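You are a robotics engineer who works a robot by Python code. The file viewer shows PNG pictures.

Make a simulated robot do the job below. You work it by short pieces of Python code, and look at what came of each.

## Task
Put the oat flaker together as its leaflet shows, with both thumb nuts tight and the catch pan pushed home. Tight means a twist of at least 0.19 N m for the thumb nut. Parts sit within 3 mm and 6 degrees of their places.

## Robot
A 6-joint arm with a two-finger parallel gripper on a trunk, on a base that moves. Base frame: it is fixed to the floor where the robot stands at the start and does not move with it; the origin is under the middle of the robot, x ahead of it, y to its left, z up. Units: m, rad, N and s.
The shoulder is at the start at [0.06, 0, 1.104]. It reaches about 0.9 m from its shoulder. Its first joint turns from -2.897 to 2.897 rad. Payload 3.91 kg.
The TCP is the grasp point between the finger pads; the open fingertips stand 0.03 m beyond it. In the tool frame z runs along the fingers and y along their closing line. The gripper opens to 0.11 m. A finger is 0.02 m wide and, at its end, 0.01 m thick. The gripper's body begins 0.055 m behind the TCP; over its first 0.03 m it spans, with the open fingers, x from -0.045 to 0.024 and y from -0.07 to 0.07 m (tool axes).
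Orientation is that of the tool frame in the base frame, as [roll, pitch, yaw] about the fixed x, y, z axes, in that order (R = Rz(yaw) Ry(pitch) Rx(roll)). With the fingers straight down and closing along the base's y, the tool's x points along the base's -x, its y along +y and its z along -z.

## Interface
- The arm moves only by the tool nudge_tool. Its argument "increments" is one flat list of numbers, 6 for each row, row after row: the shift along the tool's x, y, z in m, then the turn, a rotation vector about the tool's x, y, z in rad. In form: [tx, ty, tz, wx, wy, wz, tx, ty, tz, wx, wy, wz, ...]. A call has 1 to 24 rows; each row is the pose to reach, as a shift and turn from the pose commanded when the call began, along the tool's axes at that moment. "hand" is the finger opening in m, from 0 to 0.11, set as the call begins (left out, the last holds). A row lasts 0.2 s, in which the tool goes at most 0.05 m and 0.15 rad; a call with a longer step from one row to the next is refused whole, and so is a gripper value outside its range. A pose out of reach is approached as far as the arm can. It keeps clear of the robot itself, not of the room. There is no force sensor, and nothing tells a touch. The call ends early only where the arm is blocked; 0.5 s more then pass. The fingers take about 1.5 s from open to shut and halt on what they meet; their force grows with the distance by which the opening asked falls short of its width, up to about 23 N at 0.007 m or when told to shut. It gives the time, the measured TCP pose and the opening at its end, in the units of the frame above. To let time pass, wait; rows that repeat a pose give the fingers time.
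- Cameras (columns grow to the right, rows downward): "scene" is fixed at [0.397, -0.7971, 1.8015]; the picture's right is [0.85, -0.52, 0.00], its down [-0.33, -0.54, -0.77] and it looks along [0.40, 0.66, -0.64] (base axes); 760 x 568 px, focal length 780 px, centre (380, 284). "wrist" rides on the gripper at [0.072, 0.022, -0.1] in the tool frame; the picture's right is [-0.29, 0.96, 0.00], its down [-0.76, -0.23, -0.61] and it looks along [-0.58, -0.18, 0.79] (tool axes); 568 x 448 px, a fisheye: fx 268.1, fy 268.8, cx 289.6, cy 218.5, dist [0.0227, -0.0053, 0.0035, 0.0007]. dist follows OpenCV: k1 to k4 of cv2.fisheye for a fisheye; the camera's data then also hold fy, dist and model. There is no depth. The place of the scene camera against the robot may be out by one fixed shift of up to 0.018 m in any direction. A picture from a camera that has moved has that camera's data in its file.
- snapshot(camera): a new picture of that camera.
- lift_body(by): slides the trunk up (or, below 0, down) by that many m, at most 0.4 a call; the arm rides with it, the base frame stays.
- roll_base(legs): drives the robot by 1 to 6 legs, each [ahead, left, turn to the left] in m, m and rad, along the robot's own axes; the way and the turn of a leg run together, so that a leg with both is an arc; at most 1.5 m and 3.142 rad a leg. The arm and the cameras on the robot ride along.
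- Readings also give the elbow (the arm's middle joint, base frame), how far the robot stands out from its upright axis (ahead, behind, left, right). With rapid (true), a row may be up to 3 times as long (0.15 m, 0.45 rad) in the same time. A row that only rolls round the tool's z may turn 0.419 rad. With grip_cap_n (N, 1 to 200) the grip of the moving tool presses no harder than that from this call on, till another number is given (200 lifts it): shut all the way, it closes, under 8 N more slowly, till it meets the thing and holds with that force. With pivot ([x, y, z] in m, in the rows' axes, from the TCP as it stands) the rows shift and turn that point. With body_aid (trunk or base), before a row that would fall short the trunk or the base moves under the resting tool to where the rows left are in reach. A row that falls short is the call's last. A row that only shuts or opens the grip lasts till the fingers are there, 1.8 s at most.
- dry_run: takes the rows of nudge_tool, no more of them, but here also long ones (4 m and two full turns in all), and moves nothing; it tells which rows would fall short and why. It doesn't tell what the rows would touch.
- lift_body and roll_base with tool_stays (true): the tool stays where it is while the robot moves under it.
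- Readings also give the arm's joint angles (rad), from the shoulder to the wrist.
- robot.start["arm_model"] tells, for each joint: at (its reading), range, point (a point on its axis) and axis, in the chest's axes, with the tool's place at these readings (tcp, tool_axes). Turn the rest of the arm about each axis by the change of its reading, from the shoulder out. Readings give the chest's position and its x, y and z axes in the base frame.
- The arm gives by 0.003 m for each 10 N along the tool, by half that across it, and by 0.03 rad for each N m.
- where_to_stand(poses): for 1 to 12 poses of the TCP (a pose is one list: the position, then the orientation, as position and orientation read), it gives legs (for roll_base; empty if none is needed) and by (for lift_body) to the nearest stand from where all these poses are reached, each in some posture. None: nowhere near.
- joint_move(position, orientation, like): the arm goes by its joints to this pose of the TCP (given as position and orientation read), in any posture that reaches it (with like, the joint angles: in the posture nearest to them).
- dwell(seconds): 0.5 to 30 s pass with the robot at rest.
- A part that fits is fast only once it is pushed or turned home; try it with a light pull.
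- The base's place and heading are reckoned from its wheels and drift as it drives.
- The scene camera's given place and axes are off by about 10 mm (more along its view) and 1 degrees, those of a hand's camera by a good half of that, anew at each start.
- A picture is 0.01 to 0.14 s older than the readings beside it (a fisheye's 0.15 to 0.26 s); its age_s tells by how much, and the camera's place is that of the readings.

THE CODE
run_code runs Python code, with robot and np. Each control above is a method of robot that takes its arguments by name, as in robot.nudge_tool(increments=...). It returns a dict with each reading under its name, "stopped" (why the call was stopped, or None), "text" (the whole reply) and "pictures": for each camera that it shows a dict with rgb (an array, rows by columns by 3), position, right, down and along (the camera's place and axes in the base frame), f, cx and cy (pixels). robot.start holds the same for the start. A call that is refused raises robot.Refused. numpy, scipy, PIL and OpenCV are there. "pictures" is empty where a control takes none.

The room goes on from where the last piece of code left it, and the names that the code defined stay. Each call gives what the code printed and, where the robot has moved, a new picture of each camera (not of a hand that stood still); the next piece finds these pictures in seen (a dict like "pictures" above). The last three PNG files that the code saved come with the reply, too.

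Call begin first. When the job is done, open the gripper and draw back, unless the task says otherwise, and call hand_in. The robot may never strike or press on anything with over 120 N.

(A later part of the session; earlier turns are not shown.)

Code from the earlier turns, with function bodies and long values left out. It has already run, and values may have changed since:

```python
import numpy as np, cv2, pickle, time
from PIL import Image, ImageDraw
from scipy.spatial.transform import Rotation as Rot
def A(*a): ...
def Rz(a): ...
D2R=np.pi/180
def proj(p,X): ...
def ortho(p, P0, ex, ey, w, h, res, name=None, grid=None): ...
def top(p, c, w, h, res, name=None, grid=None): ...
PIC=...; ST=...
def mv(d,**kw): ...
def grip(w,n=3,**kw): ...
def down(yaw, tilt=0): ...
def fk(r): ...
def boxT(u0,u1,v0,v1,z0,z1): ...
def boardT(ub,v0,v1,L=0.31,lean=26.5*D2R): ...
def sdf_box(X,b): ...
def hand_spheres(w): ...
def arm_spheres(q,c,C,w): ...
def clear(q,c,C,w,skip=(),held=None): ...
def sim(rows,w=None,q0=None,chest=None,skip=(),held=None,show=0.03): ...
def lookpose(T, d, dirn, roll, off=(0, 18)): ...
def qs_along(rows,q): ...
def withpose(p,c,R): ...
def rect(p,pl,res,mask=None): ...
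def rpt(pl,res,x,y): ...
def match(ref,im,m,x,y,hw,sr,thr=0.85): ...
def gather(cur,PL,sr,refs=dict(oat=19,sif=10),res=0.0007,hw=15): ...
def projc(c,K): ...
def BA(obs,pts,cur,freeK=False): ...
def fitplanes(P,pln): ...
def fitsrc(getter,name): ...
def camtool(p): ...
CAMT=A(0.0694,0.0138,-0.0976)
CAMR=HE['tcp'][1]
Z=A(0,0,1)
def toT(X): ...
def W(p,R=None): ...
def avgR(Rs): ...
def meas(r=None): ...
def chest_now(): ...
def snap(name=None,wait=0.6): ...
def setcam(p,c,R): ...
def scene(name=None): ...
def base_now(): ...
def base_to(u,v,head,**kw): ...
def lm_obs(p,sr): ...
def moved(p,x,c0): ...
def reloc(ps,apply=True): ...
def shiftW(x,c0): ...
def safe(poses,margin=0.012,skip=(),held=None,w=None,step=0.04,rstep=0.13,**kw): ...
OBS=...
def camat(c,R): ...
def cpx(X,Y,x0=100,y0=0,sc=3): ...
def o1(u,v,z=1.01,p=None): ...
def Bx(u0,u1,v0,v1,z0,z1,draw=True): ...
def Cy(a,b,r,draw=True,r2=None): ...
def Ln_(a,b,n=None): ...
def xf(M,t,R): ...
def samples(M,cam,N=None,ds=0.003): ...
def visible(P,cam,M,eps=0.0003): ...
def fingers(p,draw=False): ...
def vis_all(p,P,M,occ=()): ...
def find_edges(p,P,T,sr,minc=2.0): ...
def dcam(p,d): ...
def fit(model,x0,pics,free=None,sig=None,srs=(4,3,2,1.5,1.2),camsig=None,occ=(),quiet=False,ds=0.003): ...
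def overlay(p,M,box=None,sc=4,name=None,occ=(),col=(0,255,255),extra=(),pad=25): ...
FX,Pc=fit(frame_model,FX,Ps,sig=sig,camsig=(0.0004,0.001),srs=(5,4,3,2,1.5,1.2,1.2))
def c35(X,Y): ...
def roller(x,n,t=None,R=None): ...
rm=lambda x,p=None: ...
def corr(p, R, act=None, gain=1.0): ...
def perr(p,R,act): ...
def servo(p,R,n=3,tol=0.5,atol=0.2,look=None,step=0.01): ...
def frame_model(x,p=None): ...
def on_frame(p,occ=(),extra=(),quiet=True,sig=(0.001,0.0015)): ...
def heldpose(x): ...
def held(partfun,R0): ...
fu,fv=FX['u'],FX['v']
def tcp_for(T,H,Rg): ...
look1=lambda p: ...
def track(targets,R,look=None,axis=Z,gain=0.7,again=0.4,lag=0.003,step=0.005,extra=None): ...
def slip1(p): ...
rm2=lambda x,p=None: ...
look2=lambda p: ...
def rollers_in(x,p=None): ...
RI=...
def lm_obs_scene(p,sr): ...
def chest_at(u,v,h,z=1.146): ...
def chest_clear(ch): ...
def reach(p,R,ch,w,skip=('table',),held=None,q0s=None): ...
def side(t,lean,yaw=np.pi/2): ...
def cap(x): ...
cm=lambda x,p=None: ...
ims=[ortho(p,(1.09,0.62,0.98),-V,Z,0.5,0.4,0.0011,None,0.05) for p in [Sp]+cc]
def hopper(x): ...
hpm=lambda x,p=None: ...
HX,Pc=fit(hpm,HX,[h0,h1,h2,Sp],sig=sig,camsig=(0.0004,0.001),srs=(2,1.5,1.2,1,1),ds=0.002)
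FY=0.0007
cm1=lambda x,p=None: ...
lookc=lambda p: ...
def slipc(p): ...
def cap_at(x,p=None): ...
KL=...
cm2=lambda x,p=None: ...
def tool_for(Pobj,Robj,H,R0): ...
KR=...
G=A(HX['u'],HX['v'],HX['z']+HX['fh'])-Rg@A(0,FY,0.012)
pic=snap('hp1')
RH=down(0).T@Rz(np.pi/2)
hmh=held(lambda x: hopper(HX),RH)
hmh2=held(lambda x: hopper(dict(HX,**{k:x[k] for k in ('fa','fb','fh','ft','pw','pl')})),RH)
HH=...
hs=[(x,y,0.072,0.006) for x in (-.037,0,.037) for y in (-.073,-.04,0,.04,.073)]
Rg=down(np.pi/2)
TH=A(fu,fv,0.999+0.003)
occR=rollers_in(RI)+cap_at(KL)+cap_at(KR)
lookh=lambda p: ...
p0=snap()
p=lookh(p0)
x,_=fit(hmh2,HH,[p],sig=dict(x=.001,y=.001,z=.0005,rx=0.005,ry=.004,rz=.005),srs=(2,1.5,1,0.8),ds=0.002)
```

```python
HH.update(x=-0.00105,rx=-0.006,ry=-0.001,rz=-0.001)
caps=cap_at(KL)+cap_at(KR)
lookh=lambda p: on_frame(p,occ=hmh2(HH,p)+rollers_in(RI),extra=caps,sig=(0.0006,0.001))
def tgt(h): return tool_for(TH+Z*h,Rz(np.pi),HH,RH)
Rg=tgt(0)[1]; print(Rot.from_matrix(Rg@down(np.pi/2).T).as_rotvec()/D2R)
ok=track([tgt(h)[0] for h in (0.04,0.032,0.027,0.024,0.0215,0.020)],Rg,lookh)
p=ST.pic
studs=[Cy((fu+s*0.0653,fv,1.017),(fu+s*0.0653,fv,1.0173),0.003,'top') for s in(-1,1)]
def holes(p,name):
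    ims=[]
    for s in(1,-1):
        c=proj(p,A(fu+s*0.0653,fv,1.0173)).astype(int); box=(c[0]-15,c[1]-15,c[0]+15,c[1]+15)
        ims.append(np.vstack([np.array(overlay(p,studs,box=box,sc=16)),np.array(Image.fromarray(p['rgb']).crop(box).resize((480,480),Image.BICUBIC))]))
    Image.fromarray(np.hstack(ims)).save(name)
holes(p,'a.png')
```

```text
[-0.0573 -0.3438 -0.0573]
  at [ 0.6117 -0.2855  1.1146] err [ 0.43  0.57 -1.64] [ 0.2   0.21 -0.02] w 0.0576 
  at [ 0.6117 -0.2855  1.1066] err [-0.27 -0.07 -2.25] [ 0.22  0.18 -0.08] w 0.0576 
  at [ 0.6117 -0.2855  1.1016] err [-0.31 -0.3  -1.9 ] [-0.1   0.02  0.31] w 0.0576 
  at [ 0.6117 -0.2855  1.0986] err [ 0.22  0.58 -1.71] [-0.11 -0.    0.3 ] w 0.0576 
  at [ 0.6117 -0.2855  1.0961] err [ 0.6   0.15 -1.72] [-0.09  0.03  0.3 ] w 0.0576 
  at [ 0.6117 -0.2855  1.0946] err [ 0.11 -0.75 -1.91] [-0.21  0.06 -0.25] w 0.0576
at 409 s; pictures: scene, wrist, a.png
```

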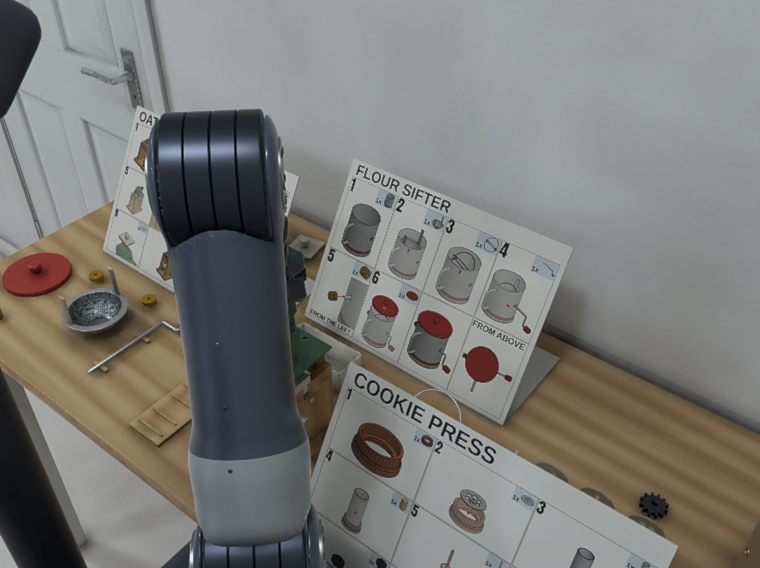

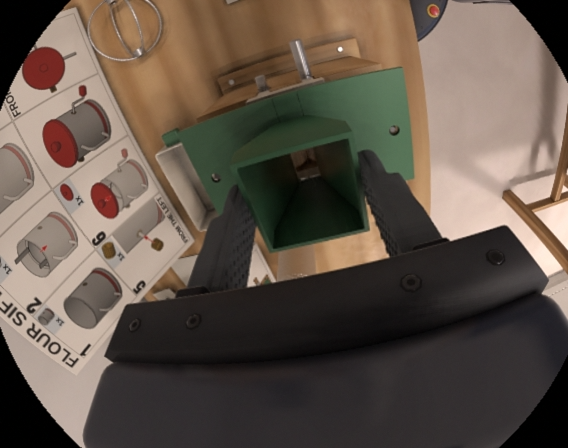

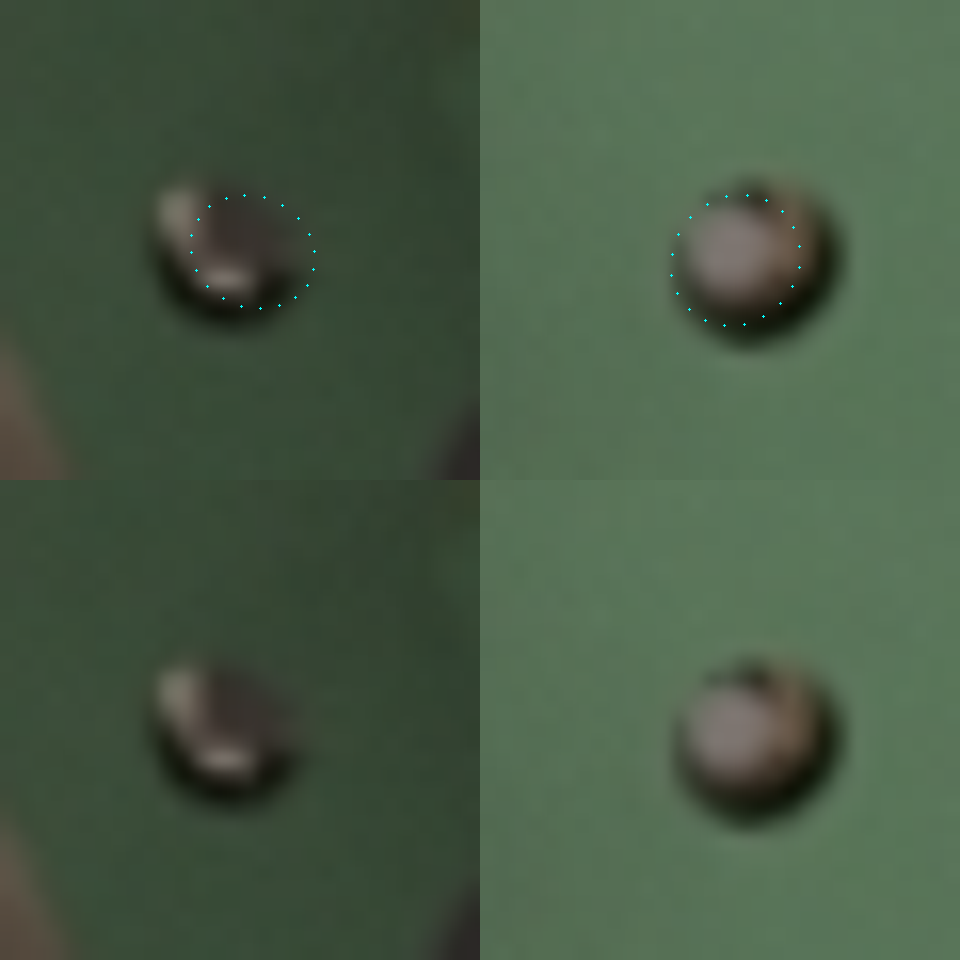

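```python
def sliph(p):
    x,_=fit(hmh2,HH,[p],sig=dict(x=.001,z=.001,rx=.01,ry=.02),srs=(1.5,1),quiet=True,ds=0.003); return 'held x %.1f z %.1f rx %.3f ry %.3f'%(x['x']*1e3,x['z']*1e3,x['rx'],x['ry'])
ok=track([tgt(h)[0] for h in (0.0175,0.0155,0.013)],Rg,lookh,lag=0.002,extra=sliph,gain=0.6)
holes(ST.pic,'a.png')
if ok: ok=track([tgt(h)[0] for h in (0.009,0.005,0.002,0.0,-0.0015)],Rg,lookh,lag=0.002,extra=sliph,gain=0.4)
holes(ST.pic,'b.png')
```

```text
at [ 0.6117 -0.2855  1.0921] err [-0.61 -0.18 -0.91] [-0.18  0.03 -0.22] w 0.0576 held x -1.0 z 72.6 rx -0.006 ry -0.001
  at [ 0.6117 -0.2855  1.0901] err [-0.06 -0.18 -1.35] [ 0.28 -0.04 -0.02] w 0.0576 held x -1.0 z 72.6 rx -0.006 ry -0.001
  at [ 0.6117 -0.2855  1.0876] err [ 0.99 -0.26  0.09] [ 0.25  0.05 -0.04] w 0.0576 held x -1.0 z 72.6 rx -0.005 ry -0.001
  at [ 0.6117 -0.2855  1.0836] err [ 0.32  0.14 -0.24] [ 0.11 -0.03  0.01] w 0.0576 held x -1.0 z 72.6 rx -0.006 ry -0.000
  at [ 0.6117 -0.2855  1.0796] err [-0.46  0.64 -0.54] [ 0.02  0.05 -0.06] w 0.0576 held x -1.0 z 72.6 rx -0.006 ry -0.001
  at [ 0.6117 -0.2855  1.0766] err [-0.37 -0.15 -0.91] [ 0.19  0.03 -0.04] w 0.0576 held x -1.0 z 72.6 rx -0.006 ry -0.000
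  at [ 0.6117 -0.2855  1.0746] err [-0.19  0.02 -0.02] [ 0.03 -0.16  0.07] w 0.0576 held x -1.1 z 72.6 rx -0.006 ry -0.001
  at [ 0.6117 -0.2855  1.0731] err [-0.31  0.25  1.87] [-0.04 -0.13 -0.01] w 0.0576 held x -1.0 z 72.6 rx -0.006 ry -0.000
at 418 s; pictures: scene, wrist, a.png, b.png
```

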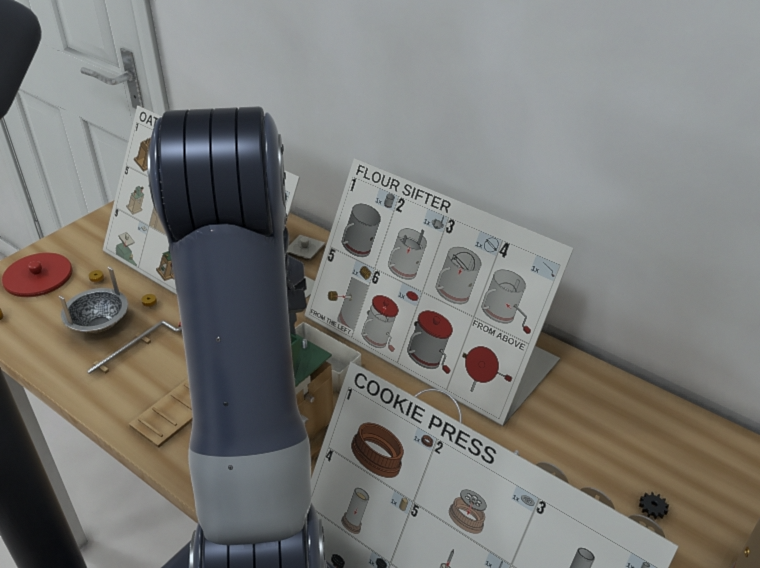

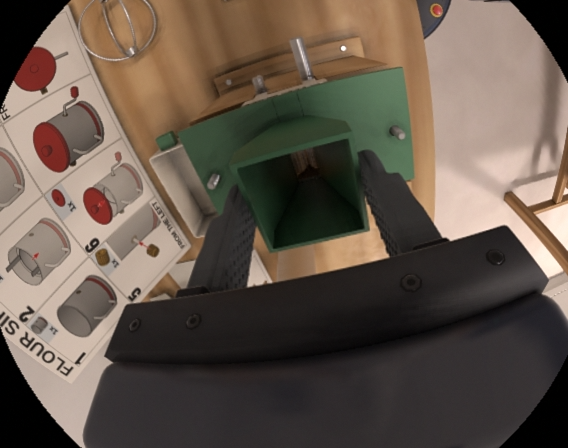

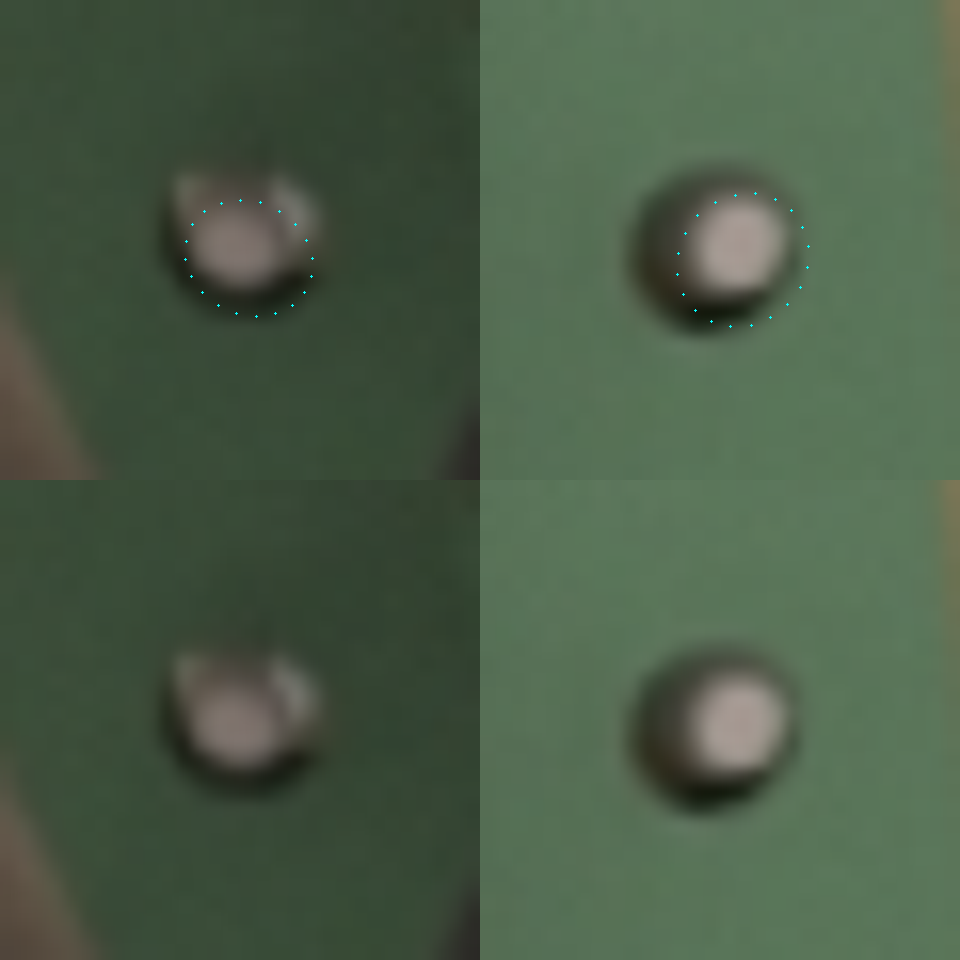

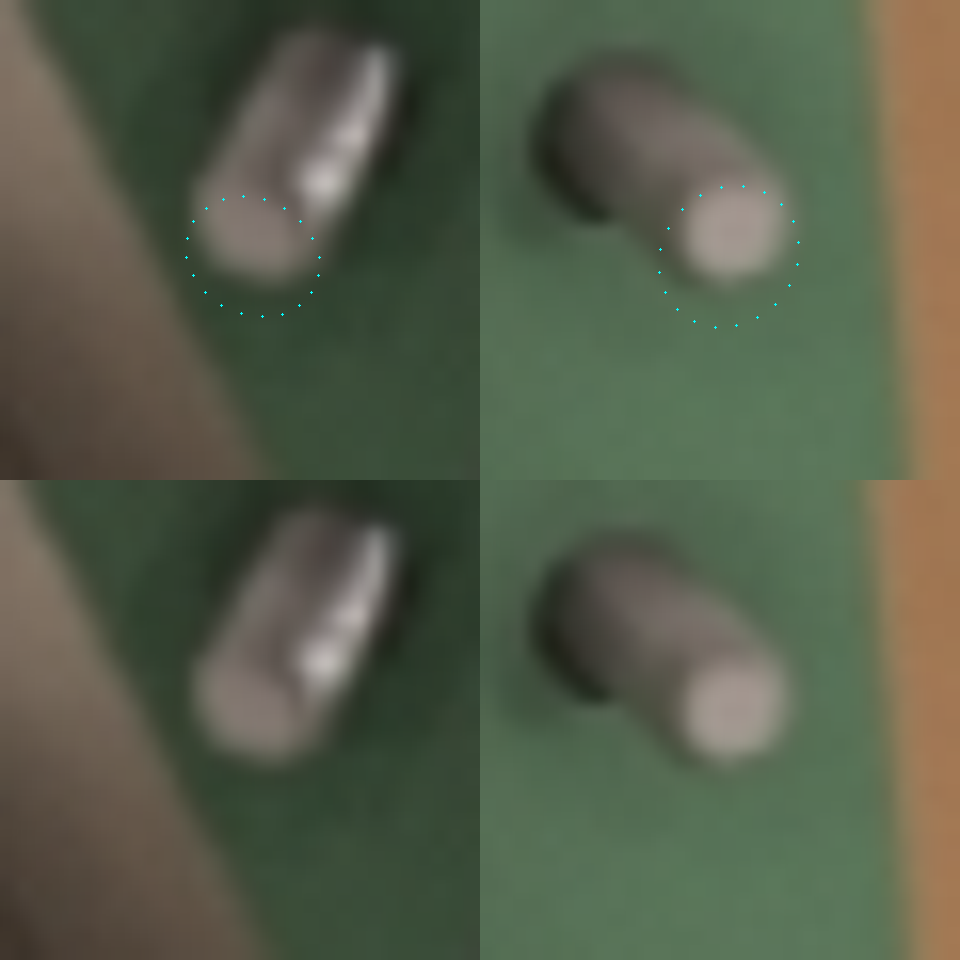

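```python
grip(0.08,n=4)
mv([0,0,0.03],step=0.01); mv([0,0.02,0.03],step=0.02,hand=0.11)
HX.update({k:HH[k] for k in ('fa','fb','fh','ft','pw','pl')})
HI=dict(HX,u=fu,v=fv,z=1.002,a=0)
pa=on_frame(snap('hin1'),occ=hpm(HI)+occR)
safe([(A(0.6,-0.28,1.15),down(0))]); pb=on_frame(snap('hin2'),occ=hpm(HI)+occR)
HI,Pc=fit(hpm,HI,[pa,pb],sig=dict(u=.001,v=.001,z=.001,a=.01),srs=(2,1.5,1),ds=0.002,camsig=(0.0002,0.0005))
def studm(x,p=None): return [Cy((x['uF'],x['vF'],1.002),(x['uF'],x['vF'],x['z']),x['r']),Cy((x['uR'],x['vR'],1.002),(x['uR'],x['vR'],x['z']),x['r'])]
SX=dict(uF=fu-.0653,vF=fv,uR=fu+.0653,vR=fv,z=1.0168,r=0.0028)
SX,_=fit(studm,SX,Pc,sig=dict(uF=.0005,vF=.0005,uR=.0005,vR=.0005,z=.001,r=.0003),srs=(1.5,1,0.8),ds=0.001,occ=hpm(HI))
overlay(Pc[0],hpm(HI)+studm(SX),name='a.png'); overlay(Pc[1],hpm(HI)+studm(SX),name='b.png')
OBS['frame']=boxT(fu-.078,fu+.078,fv-.042,fv+.042,0.85,1.002); OBS['funnel']=boxT(fu-.029,fu+.029,fv-.029,fv+.029,1.0,1.062)
for k in ('beamF','beamR'): OBS.pop(k)
```

```text
t 419.1 p [ 0.6126 -0.285   1.0731] err mm [ 0.4  0.1 -0.2] deg [-0.  -0.2 -0. ] w 0.0795 q [-0.76  0.42  0.    1.74 -0.01  0.98 -0.8 ] 
 t 420.3 p [ 0.6129 -0.2852  1.104 ] err mm [ 0.7 -0.1  0.7] deg [ 0.  -0.2 -0.1] w 0.0795 q [-0.76  0.37  0.    1.7  -0.01  1.07 -0.8 ] 
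 t 421.1 p [ 0.6117 -0.2641  1.1334] err mm [-0.5  1.1  0.1] deg [-0.1 -0.2  0. ] w 0.1093 q [-0.8   0.36  0.    1.61 -0.01  1.17 -0.76] 
ik err 0.0000 max dq 0.12 q [-0.79  0.29  0.    1.65  0.    1.2   0.79] {}
 t 424.7 p [ 0.5992 -0.2797  1.1503] err mm [-0.8  0.3  0.3] deg [-0.2 -0.2 -0.1] w 0.1093 q [-0.8   0.29  0.    1.65 -0.    1.2   0.8 ] 
fit n 681 med px 0.19 u=0.6114(0.0002) v=-0.2842(0.0002) z=1.0027(0.0002) a=-0.0006(0.0010)
  cams mm/deg [[0.33, -0.07, 0.09, 0.0, -0.02, -0.01], [-0.33, 0.06, -0.12, 0.02, 0.03, 0.0]]
fit n 233 med px 0.33 uF=0.5459(0.0001) vF=-0.2843(0.0001) uR=0.6765(0.0002) vR=-0.2850(0.0001) z=1.0163(0.0004) r=0.0026(0.0001)
at 425 s; pictures: scene, wrist, a.png, b.png
```

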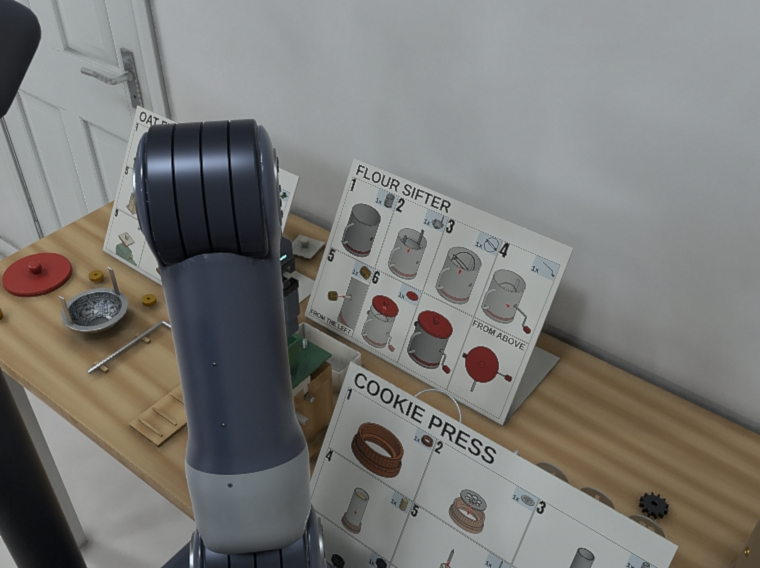

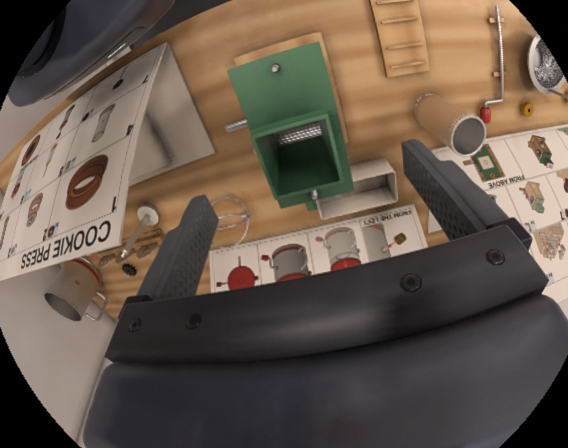

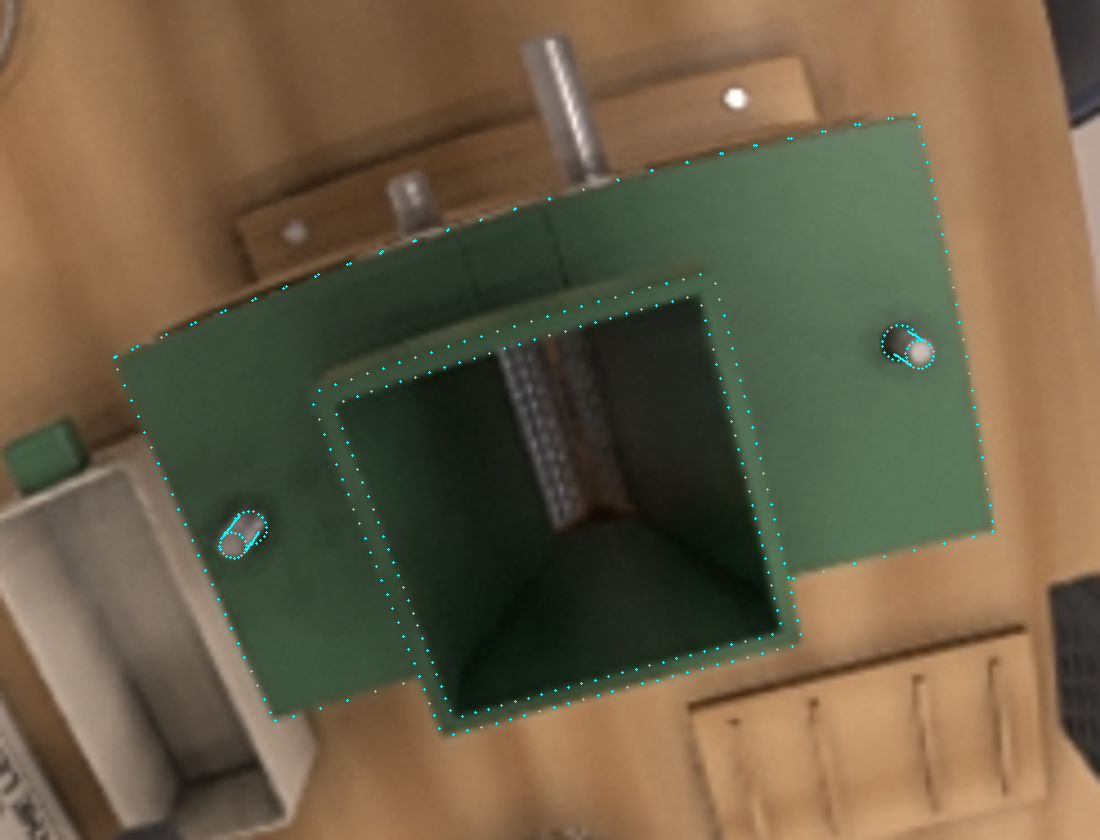

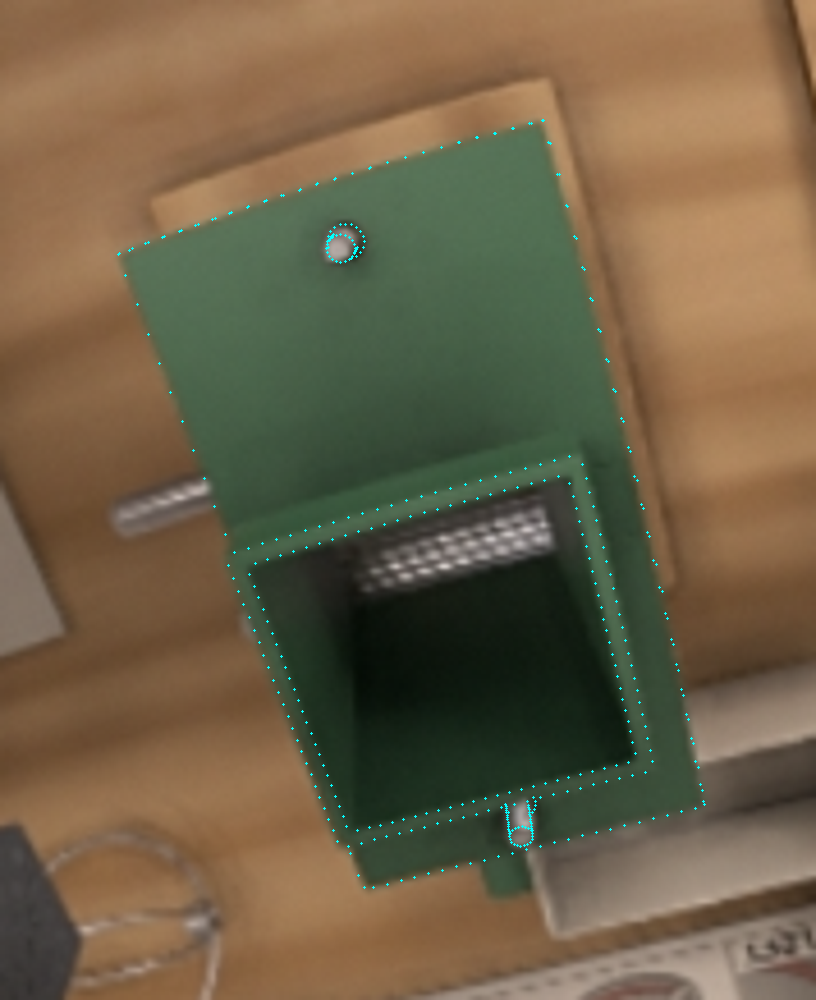

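```python
safe([(A(fu,-0.29,1.19),down(0)),(A(0.7,-0.36,1.21),down(0)),(A(0.82,-0.72,1.2),down(0,0.1)),(A(0.88,-0.785,1.05),down(0)),(A(0.885,-0.785,0.93),down(0))],hand=0.07)
ga=snap('gb1')
safe([(A(0.88,-0.77,0.96),down(-0.6)),(A(0.86,-0.78,0.935),down(-np.pi/2))])
gb=snap('gb2')
ims=[top(p,(0.849,-0.785,0.861),0.07,0.07,0.0001,None,0.01) for p in (ga,gb)]
Image.fromarray(np.clip(np.hstack(ims)*1.6,0,255).astype(np.uint8)).save('a.png')
```

```text
ik err 0.0000 max dq 0.10 q [ 0.4   1.15  0.    0.93  0.    1.07 -0.41] {}
 t 431.1 p [ 0.8859 -0.7854  0.9307] err mm [ 0.9 -0.4  0.7] deg [-0.1 -0.2  0.3] w 0.0694 q [ 0.4   1.14  0.    0.93  0.    1.06 -0.41] 
ik err 0.0000 max dq 0.12 q [0.41 1.08 0.   1.06 0.   1.   1.16] {'rack': (7, 'finger', 12)}
Traceback (most recent call last):
  File "code75", line 4, in <module>
    safe([(A(0.88,-0.77,0.96),down(-0.6)),(A(0.86,-0.78,0.935),down(-np.pi/2))])
    ~~~~^^^^^^^^^^^^^^^^^^^^^^^^^^^^^^^^^^^^^^^^^^^^^^^^^^^^^^^^^^^^^^^^^^^^^^^^
Exception: unsafe path
at 432 s; pictures: scene, wrist
```

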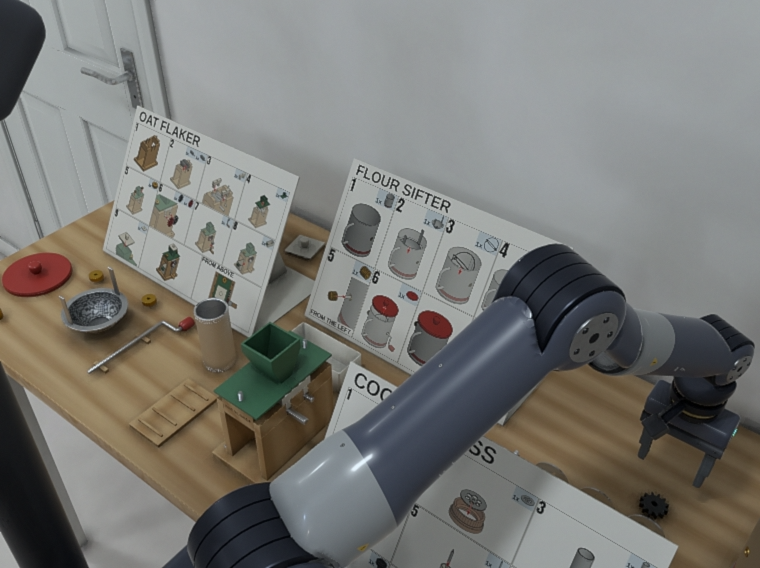

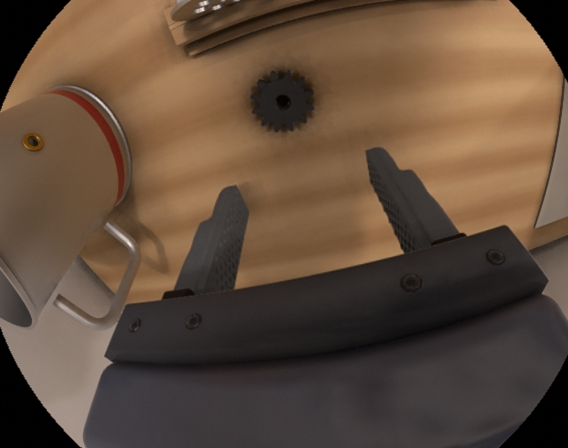

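```python
ga=PIC['gb1']
ims=[top(p,(0.849,-0.785,0.861),0.06,0.06,0.0001,None,0.01) for p in (ga,PIC['h3'])]
Image.fromarray(np.clip(255*(np.hstack(ims)/255.)**0.6*1.3,0,255).astype(np.uint8)).save('a.png')
```

```text
at 432 s; pictures: a.png
```

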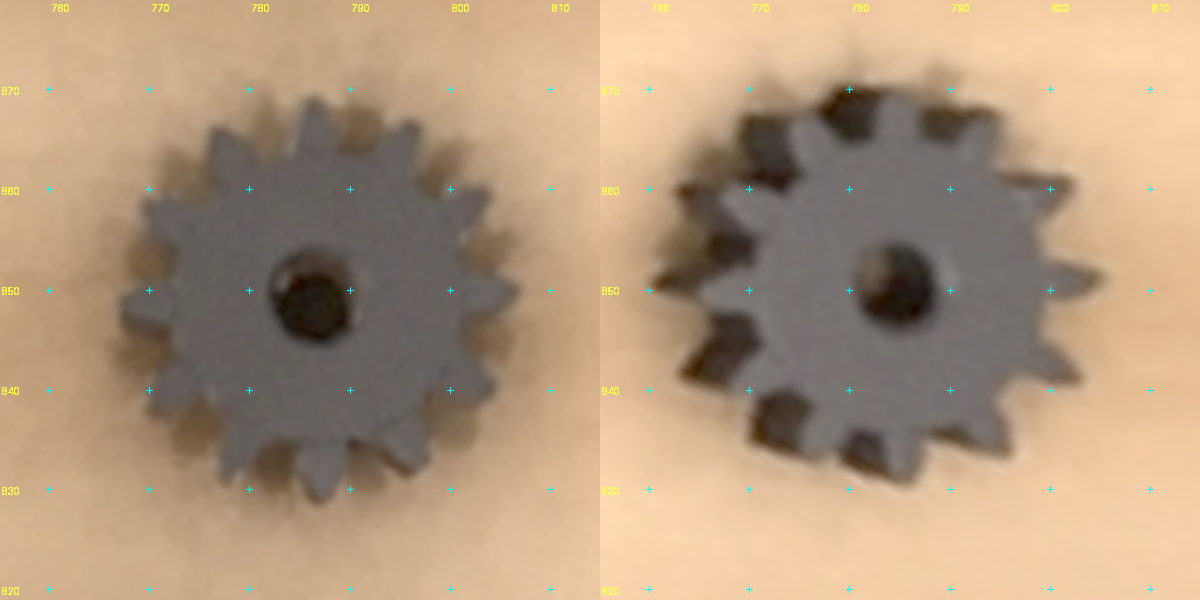

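```python
def gear(x):
    # origin: centre of the gear; axis local z; a tooth on local +x
    t=x['t']/2; M=[Cy((0,0,-t),(0,0,t),x['rr']-0.0002,False),Cy((0,0,t-0.0001),(0,0,t),x['br'],'top'),Cy((0,0,-t+0.0001),(0,0,-t),x['br'],'top')]
    for k in range(12):
        R=Rz(k*np.pi/6); r0=np.sqrt(x['rr']**2-x['w0']**2)
        L=[Bx(r0-0.001,x['rt'],-x['w1'],x['w1'],-t,t,False),Bx(r0-0.001,r0+(x['rt']-r0)*0.4,-(x['w0']*0.6+x['w1']*0.4),(x['w0']*0.6+x['w1']*0.4),-t,t,False)]
        for z in(-t,t):
            L+=[Ln_((r0,s*x['w0'],z),(x['rt'],s*x['w1'],z)) for s in(-1,1)]+[Ln_((x['rt'],-x['w1'],z),(x['rt'],x['w1'],z)),Ln_((r0,x['w0'],z),Rz(np.pi/6)@A(r0,-x['w0'],z))]
        L+=[Ln_((x['rt'],s*x['w1'],-t),(x['rt'],s*x['w1'],t)) for s in(-1,1)]
        M+=xf(L,np.zeros(3),R)
    return M
GX=dict(t=0.011,rr=0.0146,br=0.0046,rt=0.0199,w0=0.0024,w1=0.0008,u=0.849,v=-0.7862,z0=0.8515,a=0.025)
gm=lambda x,p=None: xf(gear(x),A(x['u'],x['v'],x['z0']+x['t']/2),Rz(x['a']))
def gam(p,g=0.6):
    q=dict(p); q['rgb']=np.clip(255*(p['rgb']/255.)**g*1.3,0,255).astype(np.uint8); return q
sig=dict(t=.002,rr=.0005,br=.0005,rt=.0005,w0=.0005,w1=.0003,u=.001,v=.001,z0=.0003,a=.03)
GX,Pc=fit(gm,GX,[gam(PIC[k]) for k in ('gb1','h3','hp1','h1')],sig=sig,camsig=(0.0004,0.0007),srs=(1.5,1.2,1,0.8),ds=0.0012)
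ims=[overlay(p,gm(GX),pad=6).resize((600,600)) for p in Pc[:2]]
Image.fromarray(np.hstack(ims)).save('a.png')
# shaft diameters from the close view of the held long roller
p=PIC['g1b']; pt=withpose(p,CAMT,CAMR)
ortho(pt,(0.05,0,0.021),[1,0,0],[0,1,0],0.06,0.03,0.00005,'b.png',0.005)
```

```text
fit n 1373 med px 0.39 t=0.0111(0.0002) rr=0.0147(0.0001) br=0.0043(0.0001) rt=0.0198(0.0001) w0=0.0027(0.0001) w1=0.0006(0.0000) u=0.8494(0.0002) v=-0.7862(0.0003) z0=0.8514(0.0003) a=0.0298(0.0018)
  cams mm/deg [[0.44, 0.46, -0.09, 0.01, -0.01, 0.01], [0.21, 0.15, 0.25, -0.0, -0.01, 0.01], [-0.21, -0.29, 0.16, -0.02, 0.01, -0.01], [-0.51, -0.33, -0.06, -0.01, 0.03, -0.01]]
at 432 s; pictures: a.png, b.png
```

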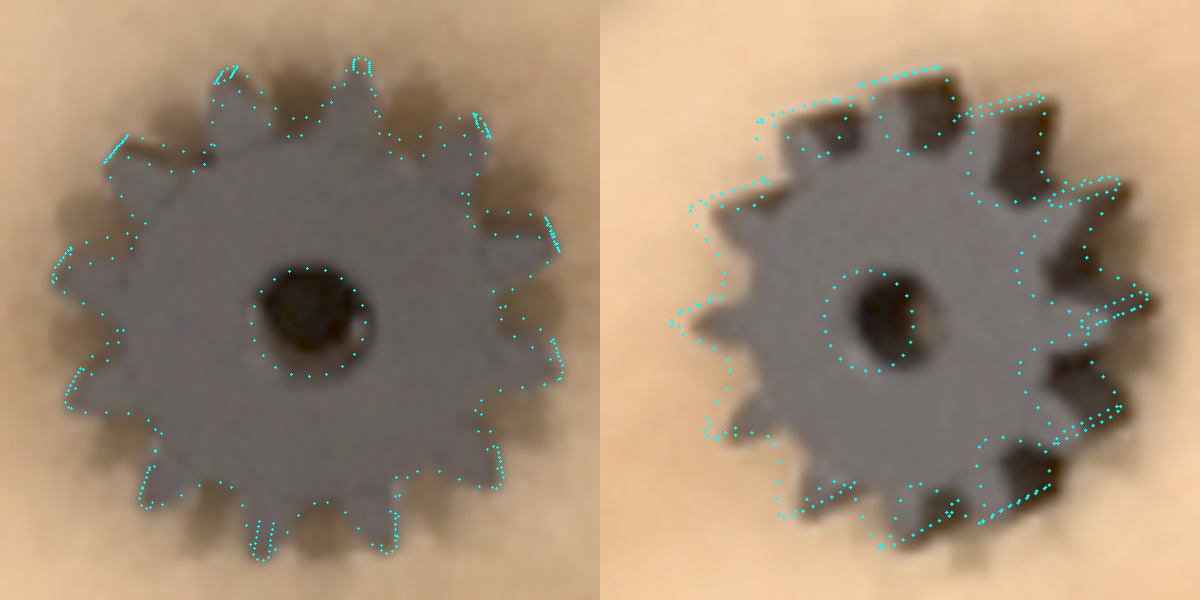

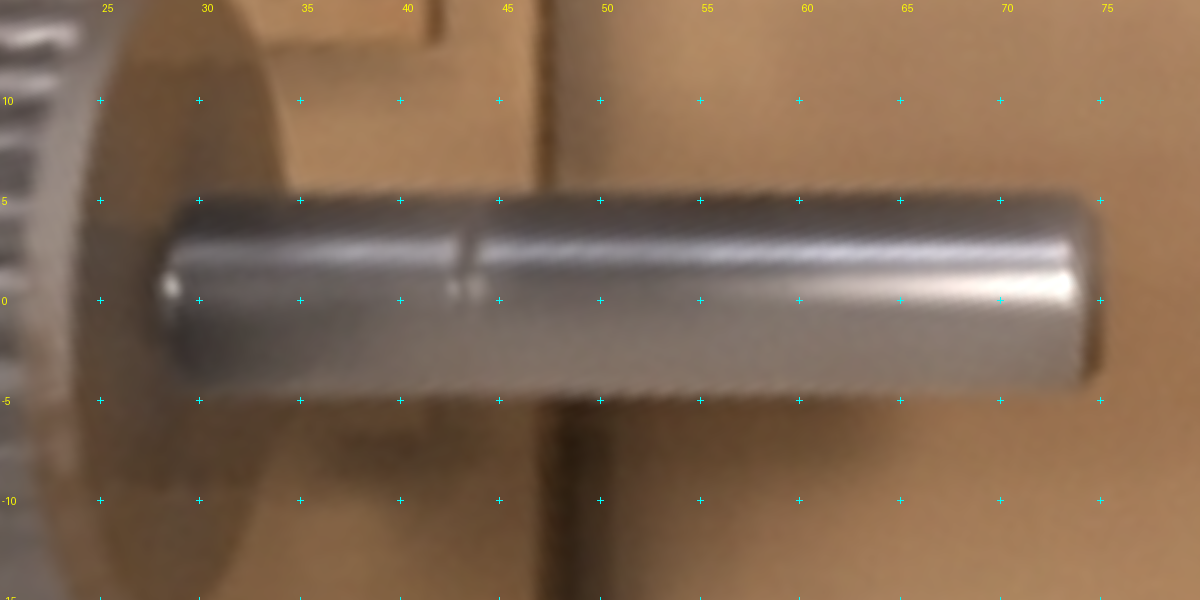

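```python
GX.update(t=0.008,z0=0.8508,v=-0.7865,rt=0.0203,rr=0.0149,br=0.0047)
sig=dict(t=.002,rr=.0005,br=.0005,rt=.0005,w0=.0005,w1=.0003,u=.001,v=.001,z0=.001,a=.03)
GX,Pc=fit(gm,GX,[gam(PIC[k]) for k in ('gb1','h3','hp1','h1')],sig=sig,camsig=(0.0004,0.0007),srs=(2,1.5,1.2,1,0.8),ds=0.0012)
ims=[overlay(p,gm(GX),pad=6).resize((600,600)) for p in Pc]
Image.fromarray(np.vstack([np.hstack(ims[:2]),np.hstack(ims[2:])])).save('a.png')
```

```text
fit n 1434 med px 0.22 t=0.0085(0.0002) rr=0.0150(0.0001) br=0.0043(0.0001) rt=0.0203(0.0001) w0=0.0029(0.0001) w1=0.0008(0.0000) u=0.8500(0.0002) v=-0.7868(0.0003) z0=0.8502(0.0006) a=0.0330(0.0015)
  cams mm/deg [[0.33, 0.18, -0.12, 0.01, -0.01, 0.01], [-0.13, -0.14, 0.17, -0.01, 0.0, -0.0], [0.11, -0.15, 0.12, -0.01, -0.0, 0.0], [-0.41, 0.15, -0.08, 0.01, 0.02, -0.01]]
at 432 s; pictures: a.png
```

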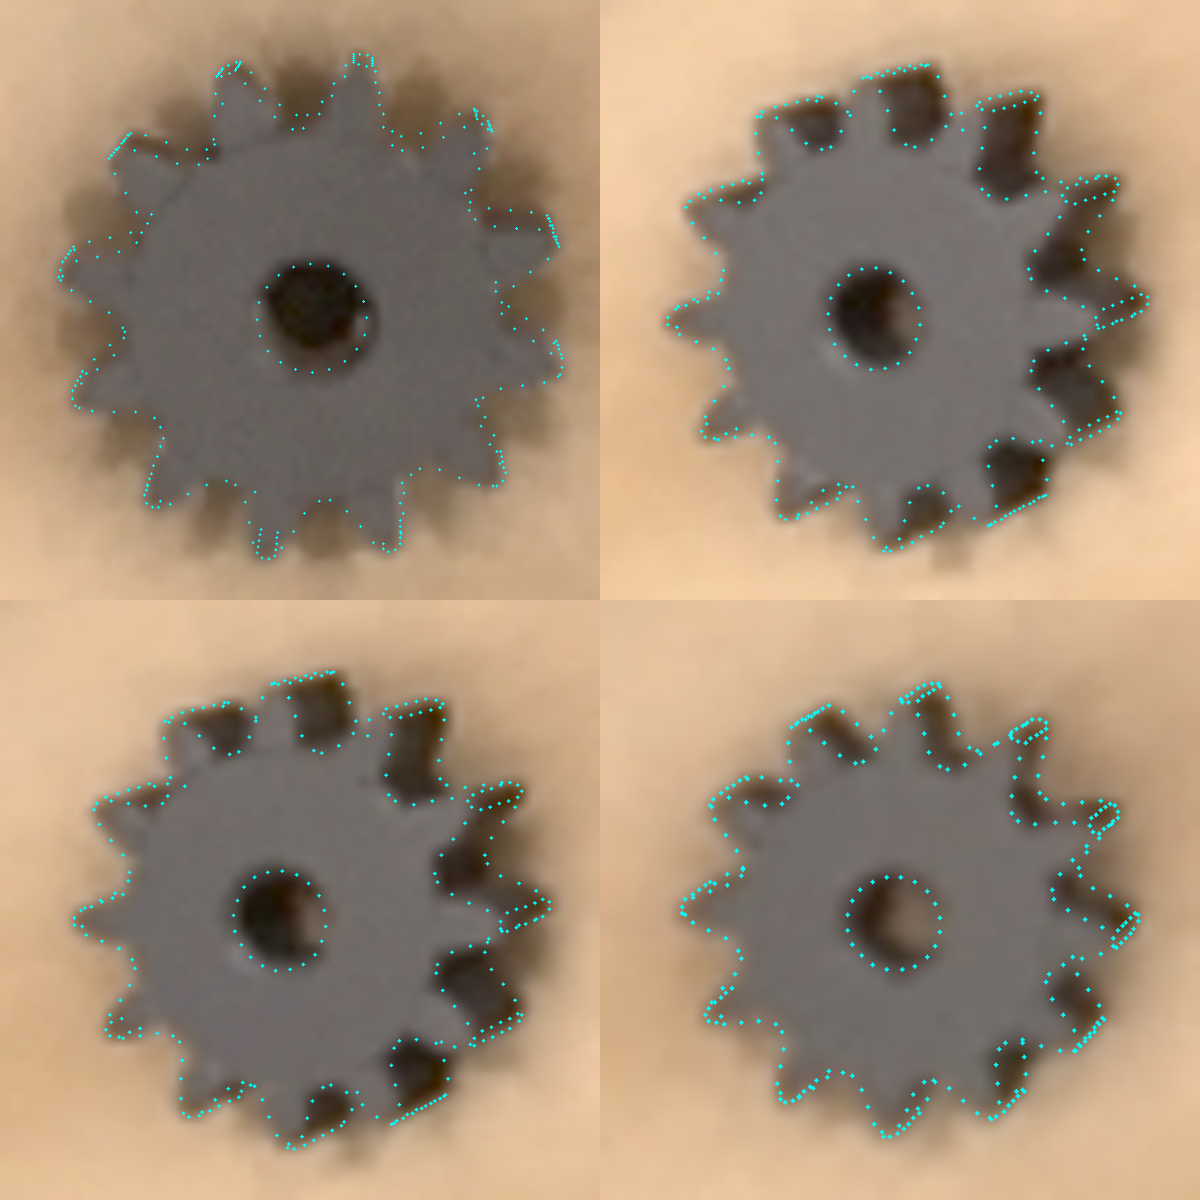

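```python
Rg=down(GX['a']+15*D2R-30*D2R)
G=A(GX['u'],GX['v'],0.8525)-Rg@A(0,FY,0.0295)
safe([(G+Z*0.04,Rg)],hand=0.056)
ST.pic=snap()
ok=track([G+Z*h for h in (0.02,0.008,0.0)],Rg,step=0.007)
grip(0.0,n=5); print(ST.last['gripper_width'])
mv([0,0,0.03],step=0.01)
pic=snap('gb3'); print(pic['w'])
RG0=Rg.T@Rz(GX['a'])
hmg=held(lambda x: gear(GX),RG0)
HG=dict(x=0,y=FY,z=0.0275,rx=0,ry=0,rz=0)
HG,_=fit(hmg,HG,[gam(pic)],sig=dict(x=.001,y=.001,z=.001,rx=0.02,ry=.02,rz=.03),srs=(2,1.5,1,0.8),ds=0.0012)
overlay(gam(pic),hmg(HG,pic),name='a.png',pad=15)
```

```text
ik err 0.0000 max dq 0.10 q [ 0.43  1.09  0.    1.09  0.    0.97 -0.2 ] {'rack': (24, 'finger', 1)}
 t 432.6 p [ 0.8504 -0.7875  0.9239] err mm [ 0.6 -0.   1.9] deg [-0.1 -0.1  0. ] w 0.0556 q [ 0.43  1.08  0.    1.09  0.    0.97 -0.2 ] 
  at [ 0.8498 -0.7875  0.902 ] err [ 0.16 -0.16 -0.6 ] [-0.11  0.02  0.1 ] w 0.0556 
  at [ 0.8498 -0.7875  0.89  ] err [-0.93 -0.57 -1.11] [-0.07  0.03  0.1 ] w 0.0556 
  at [ 0.8498 -0.7875  0.882 ] err [ 0.91 -0.22 -1.02] [-0.09  0.01  0.06] w 0.0556 
 t 439.0 p [ 0.8508 -0.7875  0.8811] err mm [ 0.8 -0.5 -0.1] deg [ 0.2 -0.2  0.3] w 0.0389 q [ 0.43  1.16  0.    1.07  0.01  0.9  -0.21] 
0.0389
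 t 440.1 p [ 0.8503 -0.7876  0.9119] err mm [ 0.3 -0.6  0.6] deg [ 0.2 -0.2  0.2] w 0.0389 q [ 0.43  1.1   0.    1.09  0.01  0.95 -0.21] 
0.0389
fit n 295 med px 0.34 x=-0.0002(0.0002) y=0.0004(0.0001) z=0.0266(0.0003) rx=0.0025(0.0075) ry=-0.0057(0.0081) rz=0.0020(0.0025)
at 441 s; pictures: scene, wrist, a.png
```

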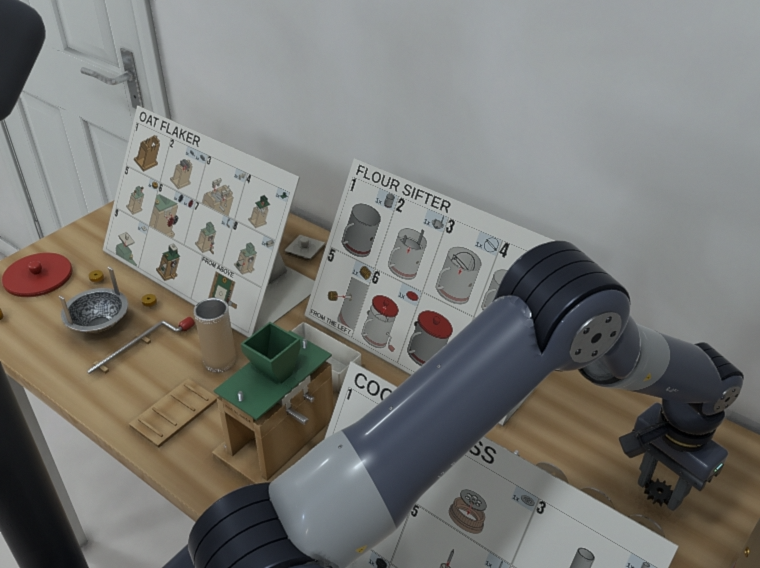

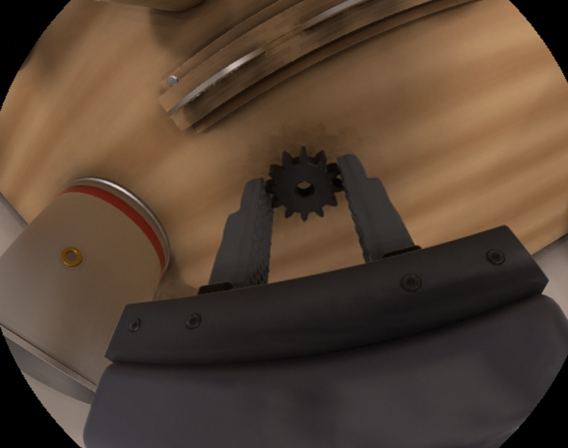

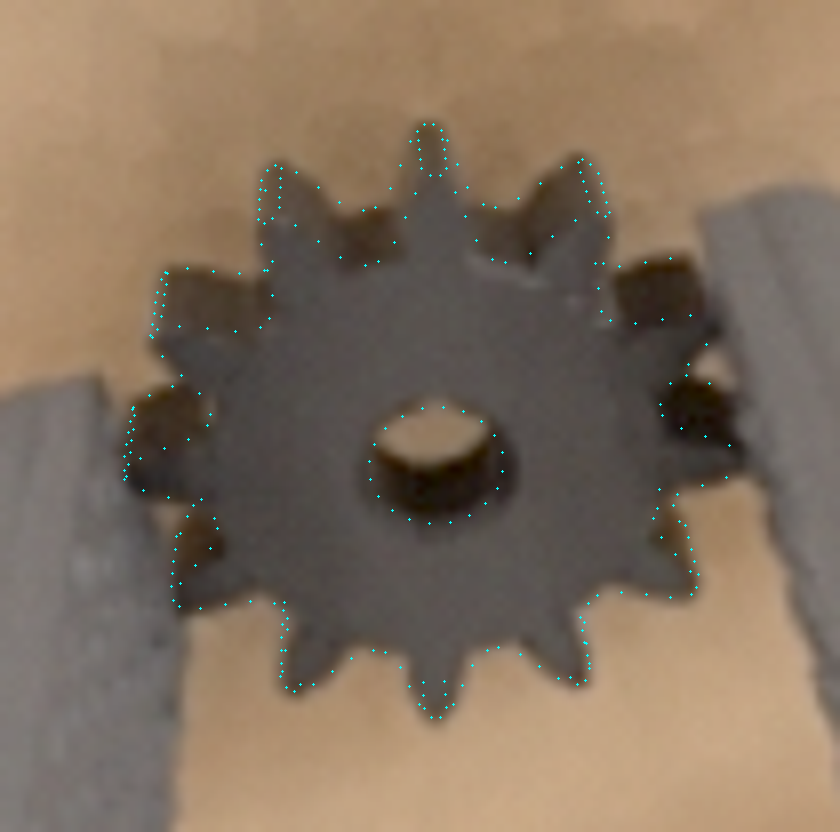

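```python
hs=[(0,0,0.027,0.006),(0.015,0,0.027,0.006),(-0.015,0,0.027,0.006)]
Rp=down(0); Pp=A(0.472,-0.01,0.8515+0.0043)-Rp@heldpose(HG)[0]
safe([(A(0.88,-0.77,1.05),ST.R),(A(0.82,-0.68,1.2),down(0)),(A(0.68,-0.36,1.21),Rp),(A(0.52,-0.08,1.14),Rp),(Pp+Z*0.03,Rp)],held=hs)
ST.pic=snap('gb4')
ok=track([Pp+Z*h for h in (0.014,0.004,0.0,-0.0015)],Rp,step=0.006)
grip(0.056,n=4); mv([0,0,0.03],step=0.01)
p=snap('gb5')
GB=dict(GX,u=0.472,v=-0.01,z0=0.851,a=15*D2R)
GB,_=fit(gm,GB,[gam(p)],sig=dict(u=.001,v=.001,z0=.0005,a=.03),srs=(2,1.5,1,0.8),ds=0.0012)
overlay(gam(p),gm(GB),name='a.png',pad=15)
```

```text
ik err 0.0000 max dq 0.10 q [-1.32  1.08  0.    1.14 -0.    0.92  1.32] {'table': (29, 'held', 33)}
 t 449.0 p [ 0.472  -0.013   0.9117] err mm [ 0.2 -2.5 -0.7] deg [0.  0.1 0.1] w 0.0389 q [-1.32  1.07  0.    1.16  0.    0.91  1.32] 
  at [ 0.4718 -0.0104  0.8964] err [-0.89  0.93 -0.25] [0.05 0.03 0.09] w 0.0389 
  at [ 0.4718 -0.0104  0.8864] err [-0.34 -0.32  0.08] [0.05 0.   0.1 ] w 0.0389 
  at [ 0.4718 -0.0104  0.8824] err [-0.59 -0.13  0.8 ] [0.04 0.01 0.13] w 0.0389 
  at [ 0.4718 -0.0104  0.8809] err [ 0.07  0.02 -0.19] [0.1  0.01 0.08] w 0.0389 
 t 456.0 p [ 0.4726 -0.0106  0.8811] err mm [ 0.1 -1.3  0.1] deg [-0.   0.1  0.3] w 0.0557 q [-1.32  1.14  0.    1.13  0.    0.87  1.32] 
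 t 457.0 p [ 0.4724 -0.0106  0.9102] err mm [-0.1 -1.3 -0.8] deg [0.  0.1 0.3] w 0.0557 q [-1.32  1.08  0.    1.14  0.    0.92  1.32] 
fit n 340 med px 0.24 u=0.4715(0.0001) v=-0.0096(0.0000) z0=0.8503(0.0003) a=0.2624(0.0022)
at 458 s; pictures: scene, wrist, a.png
```

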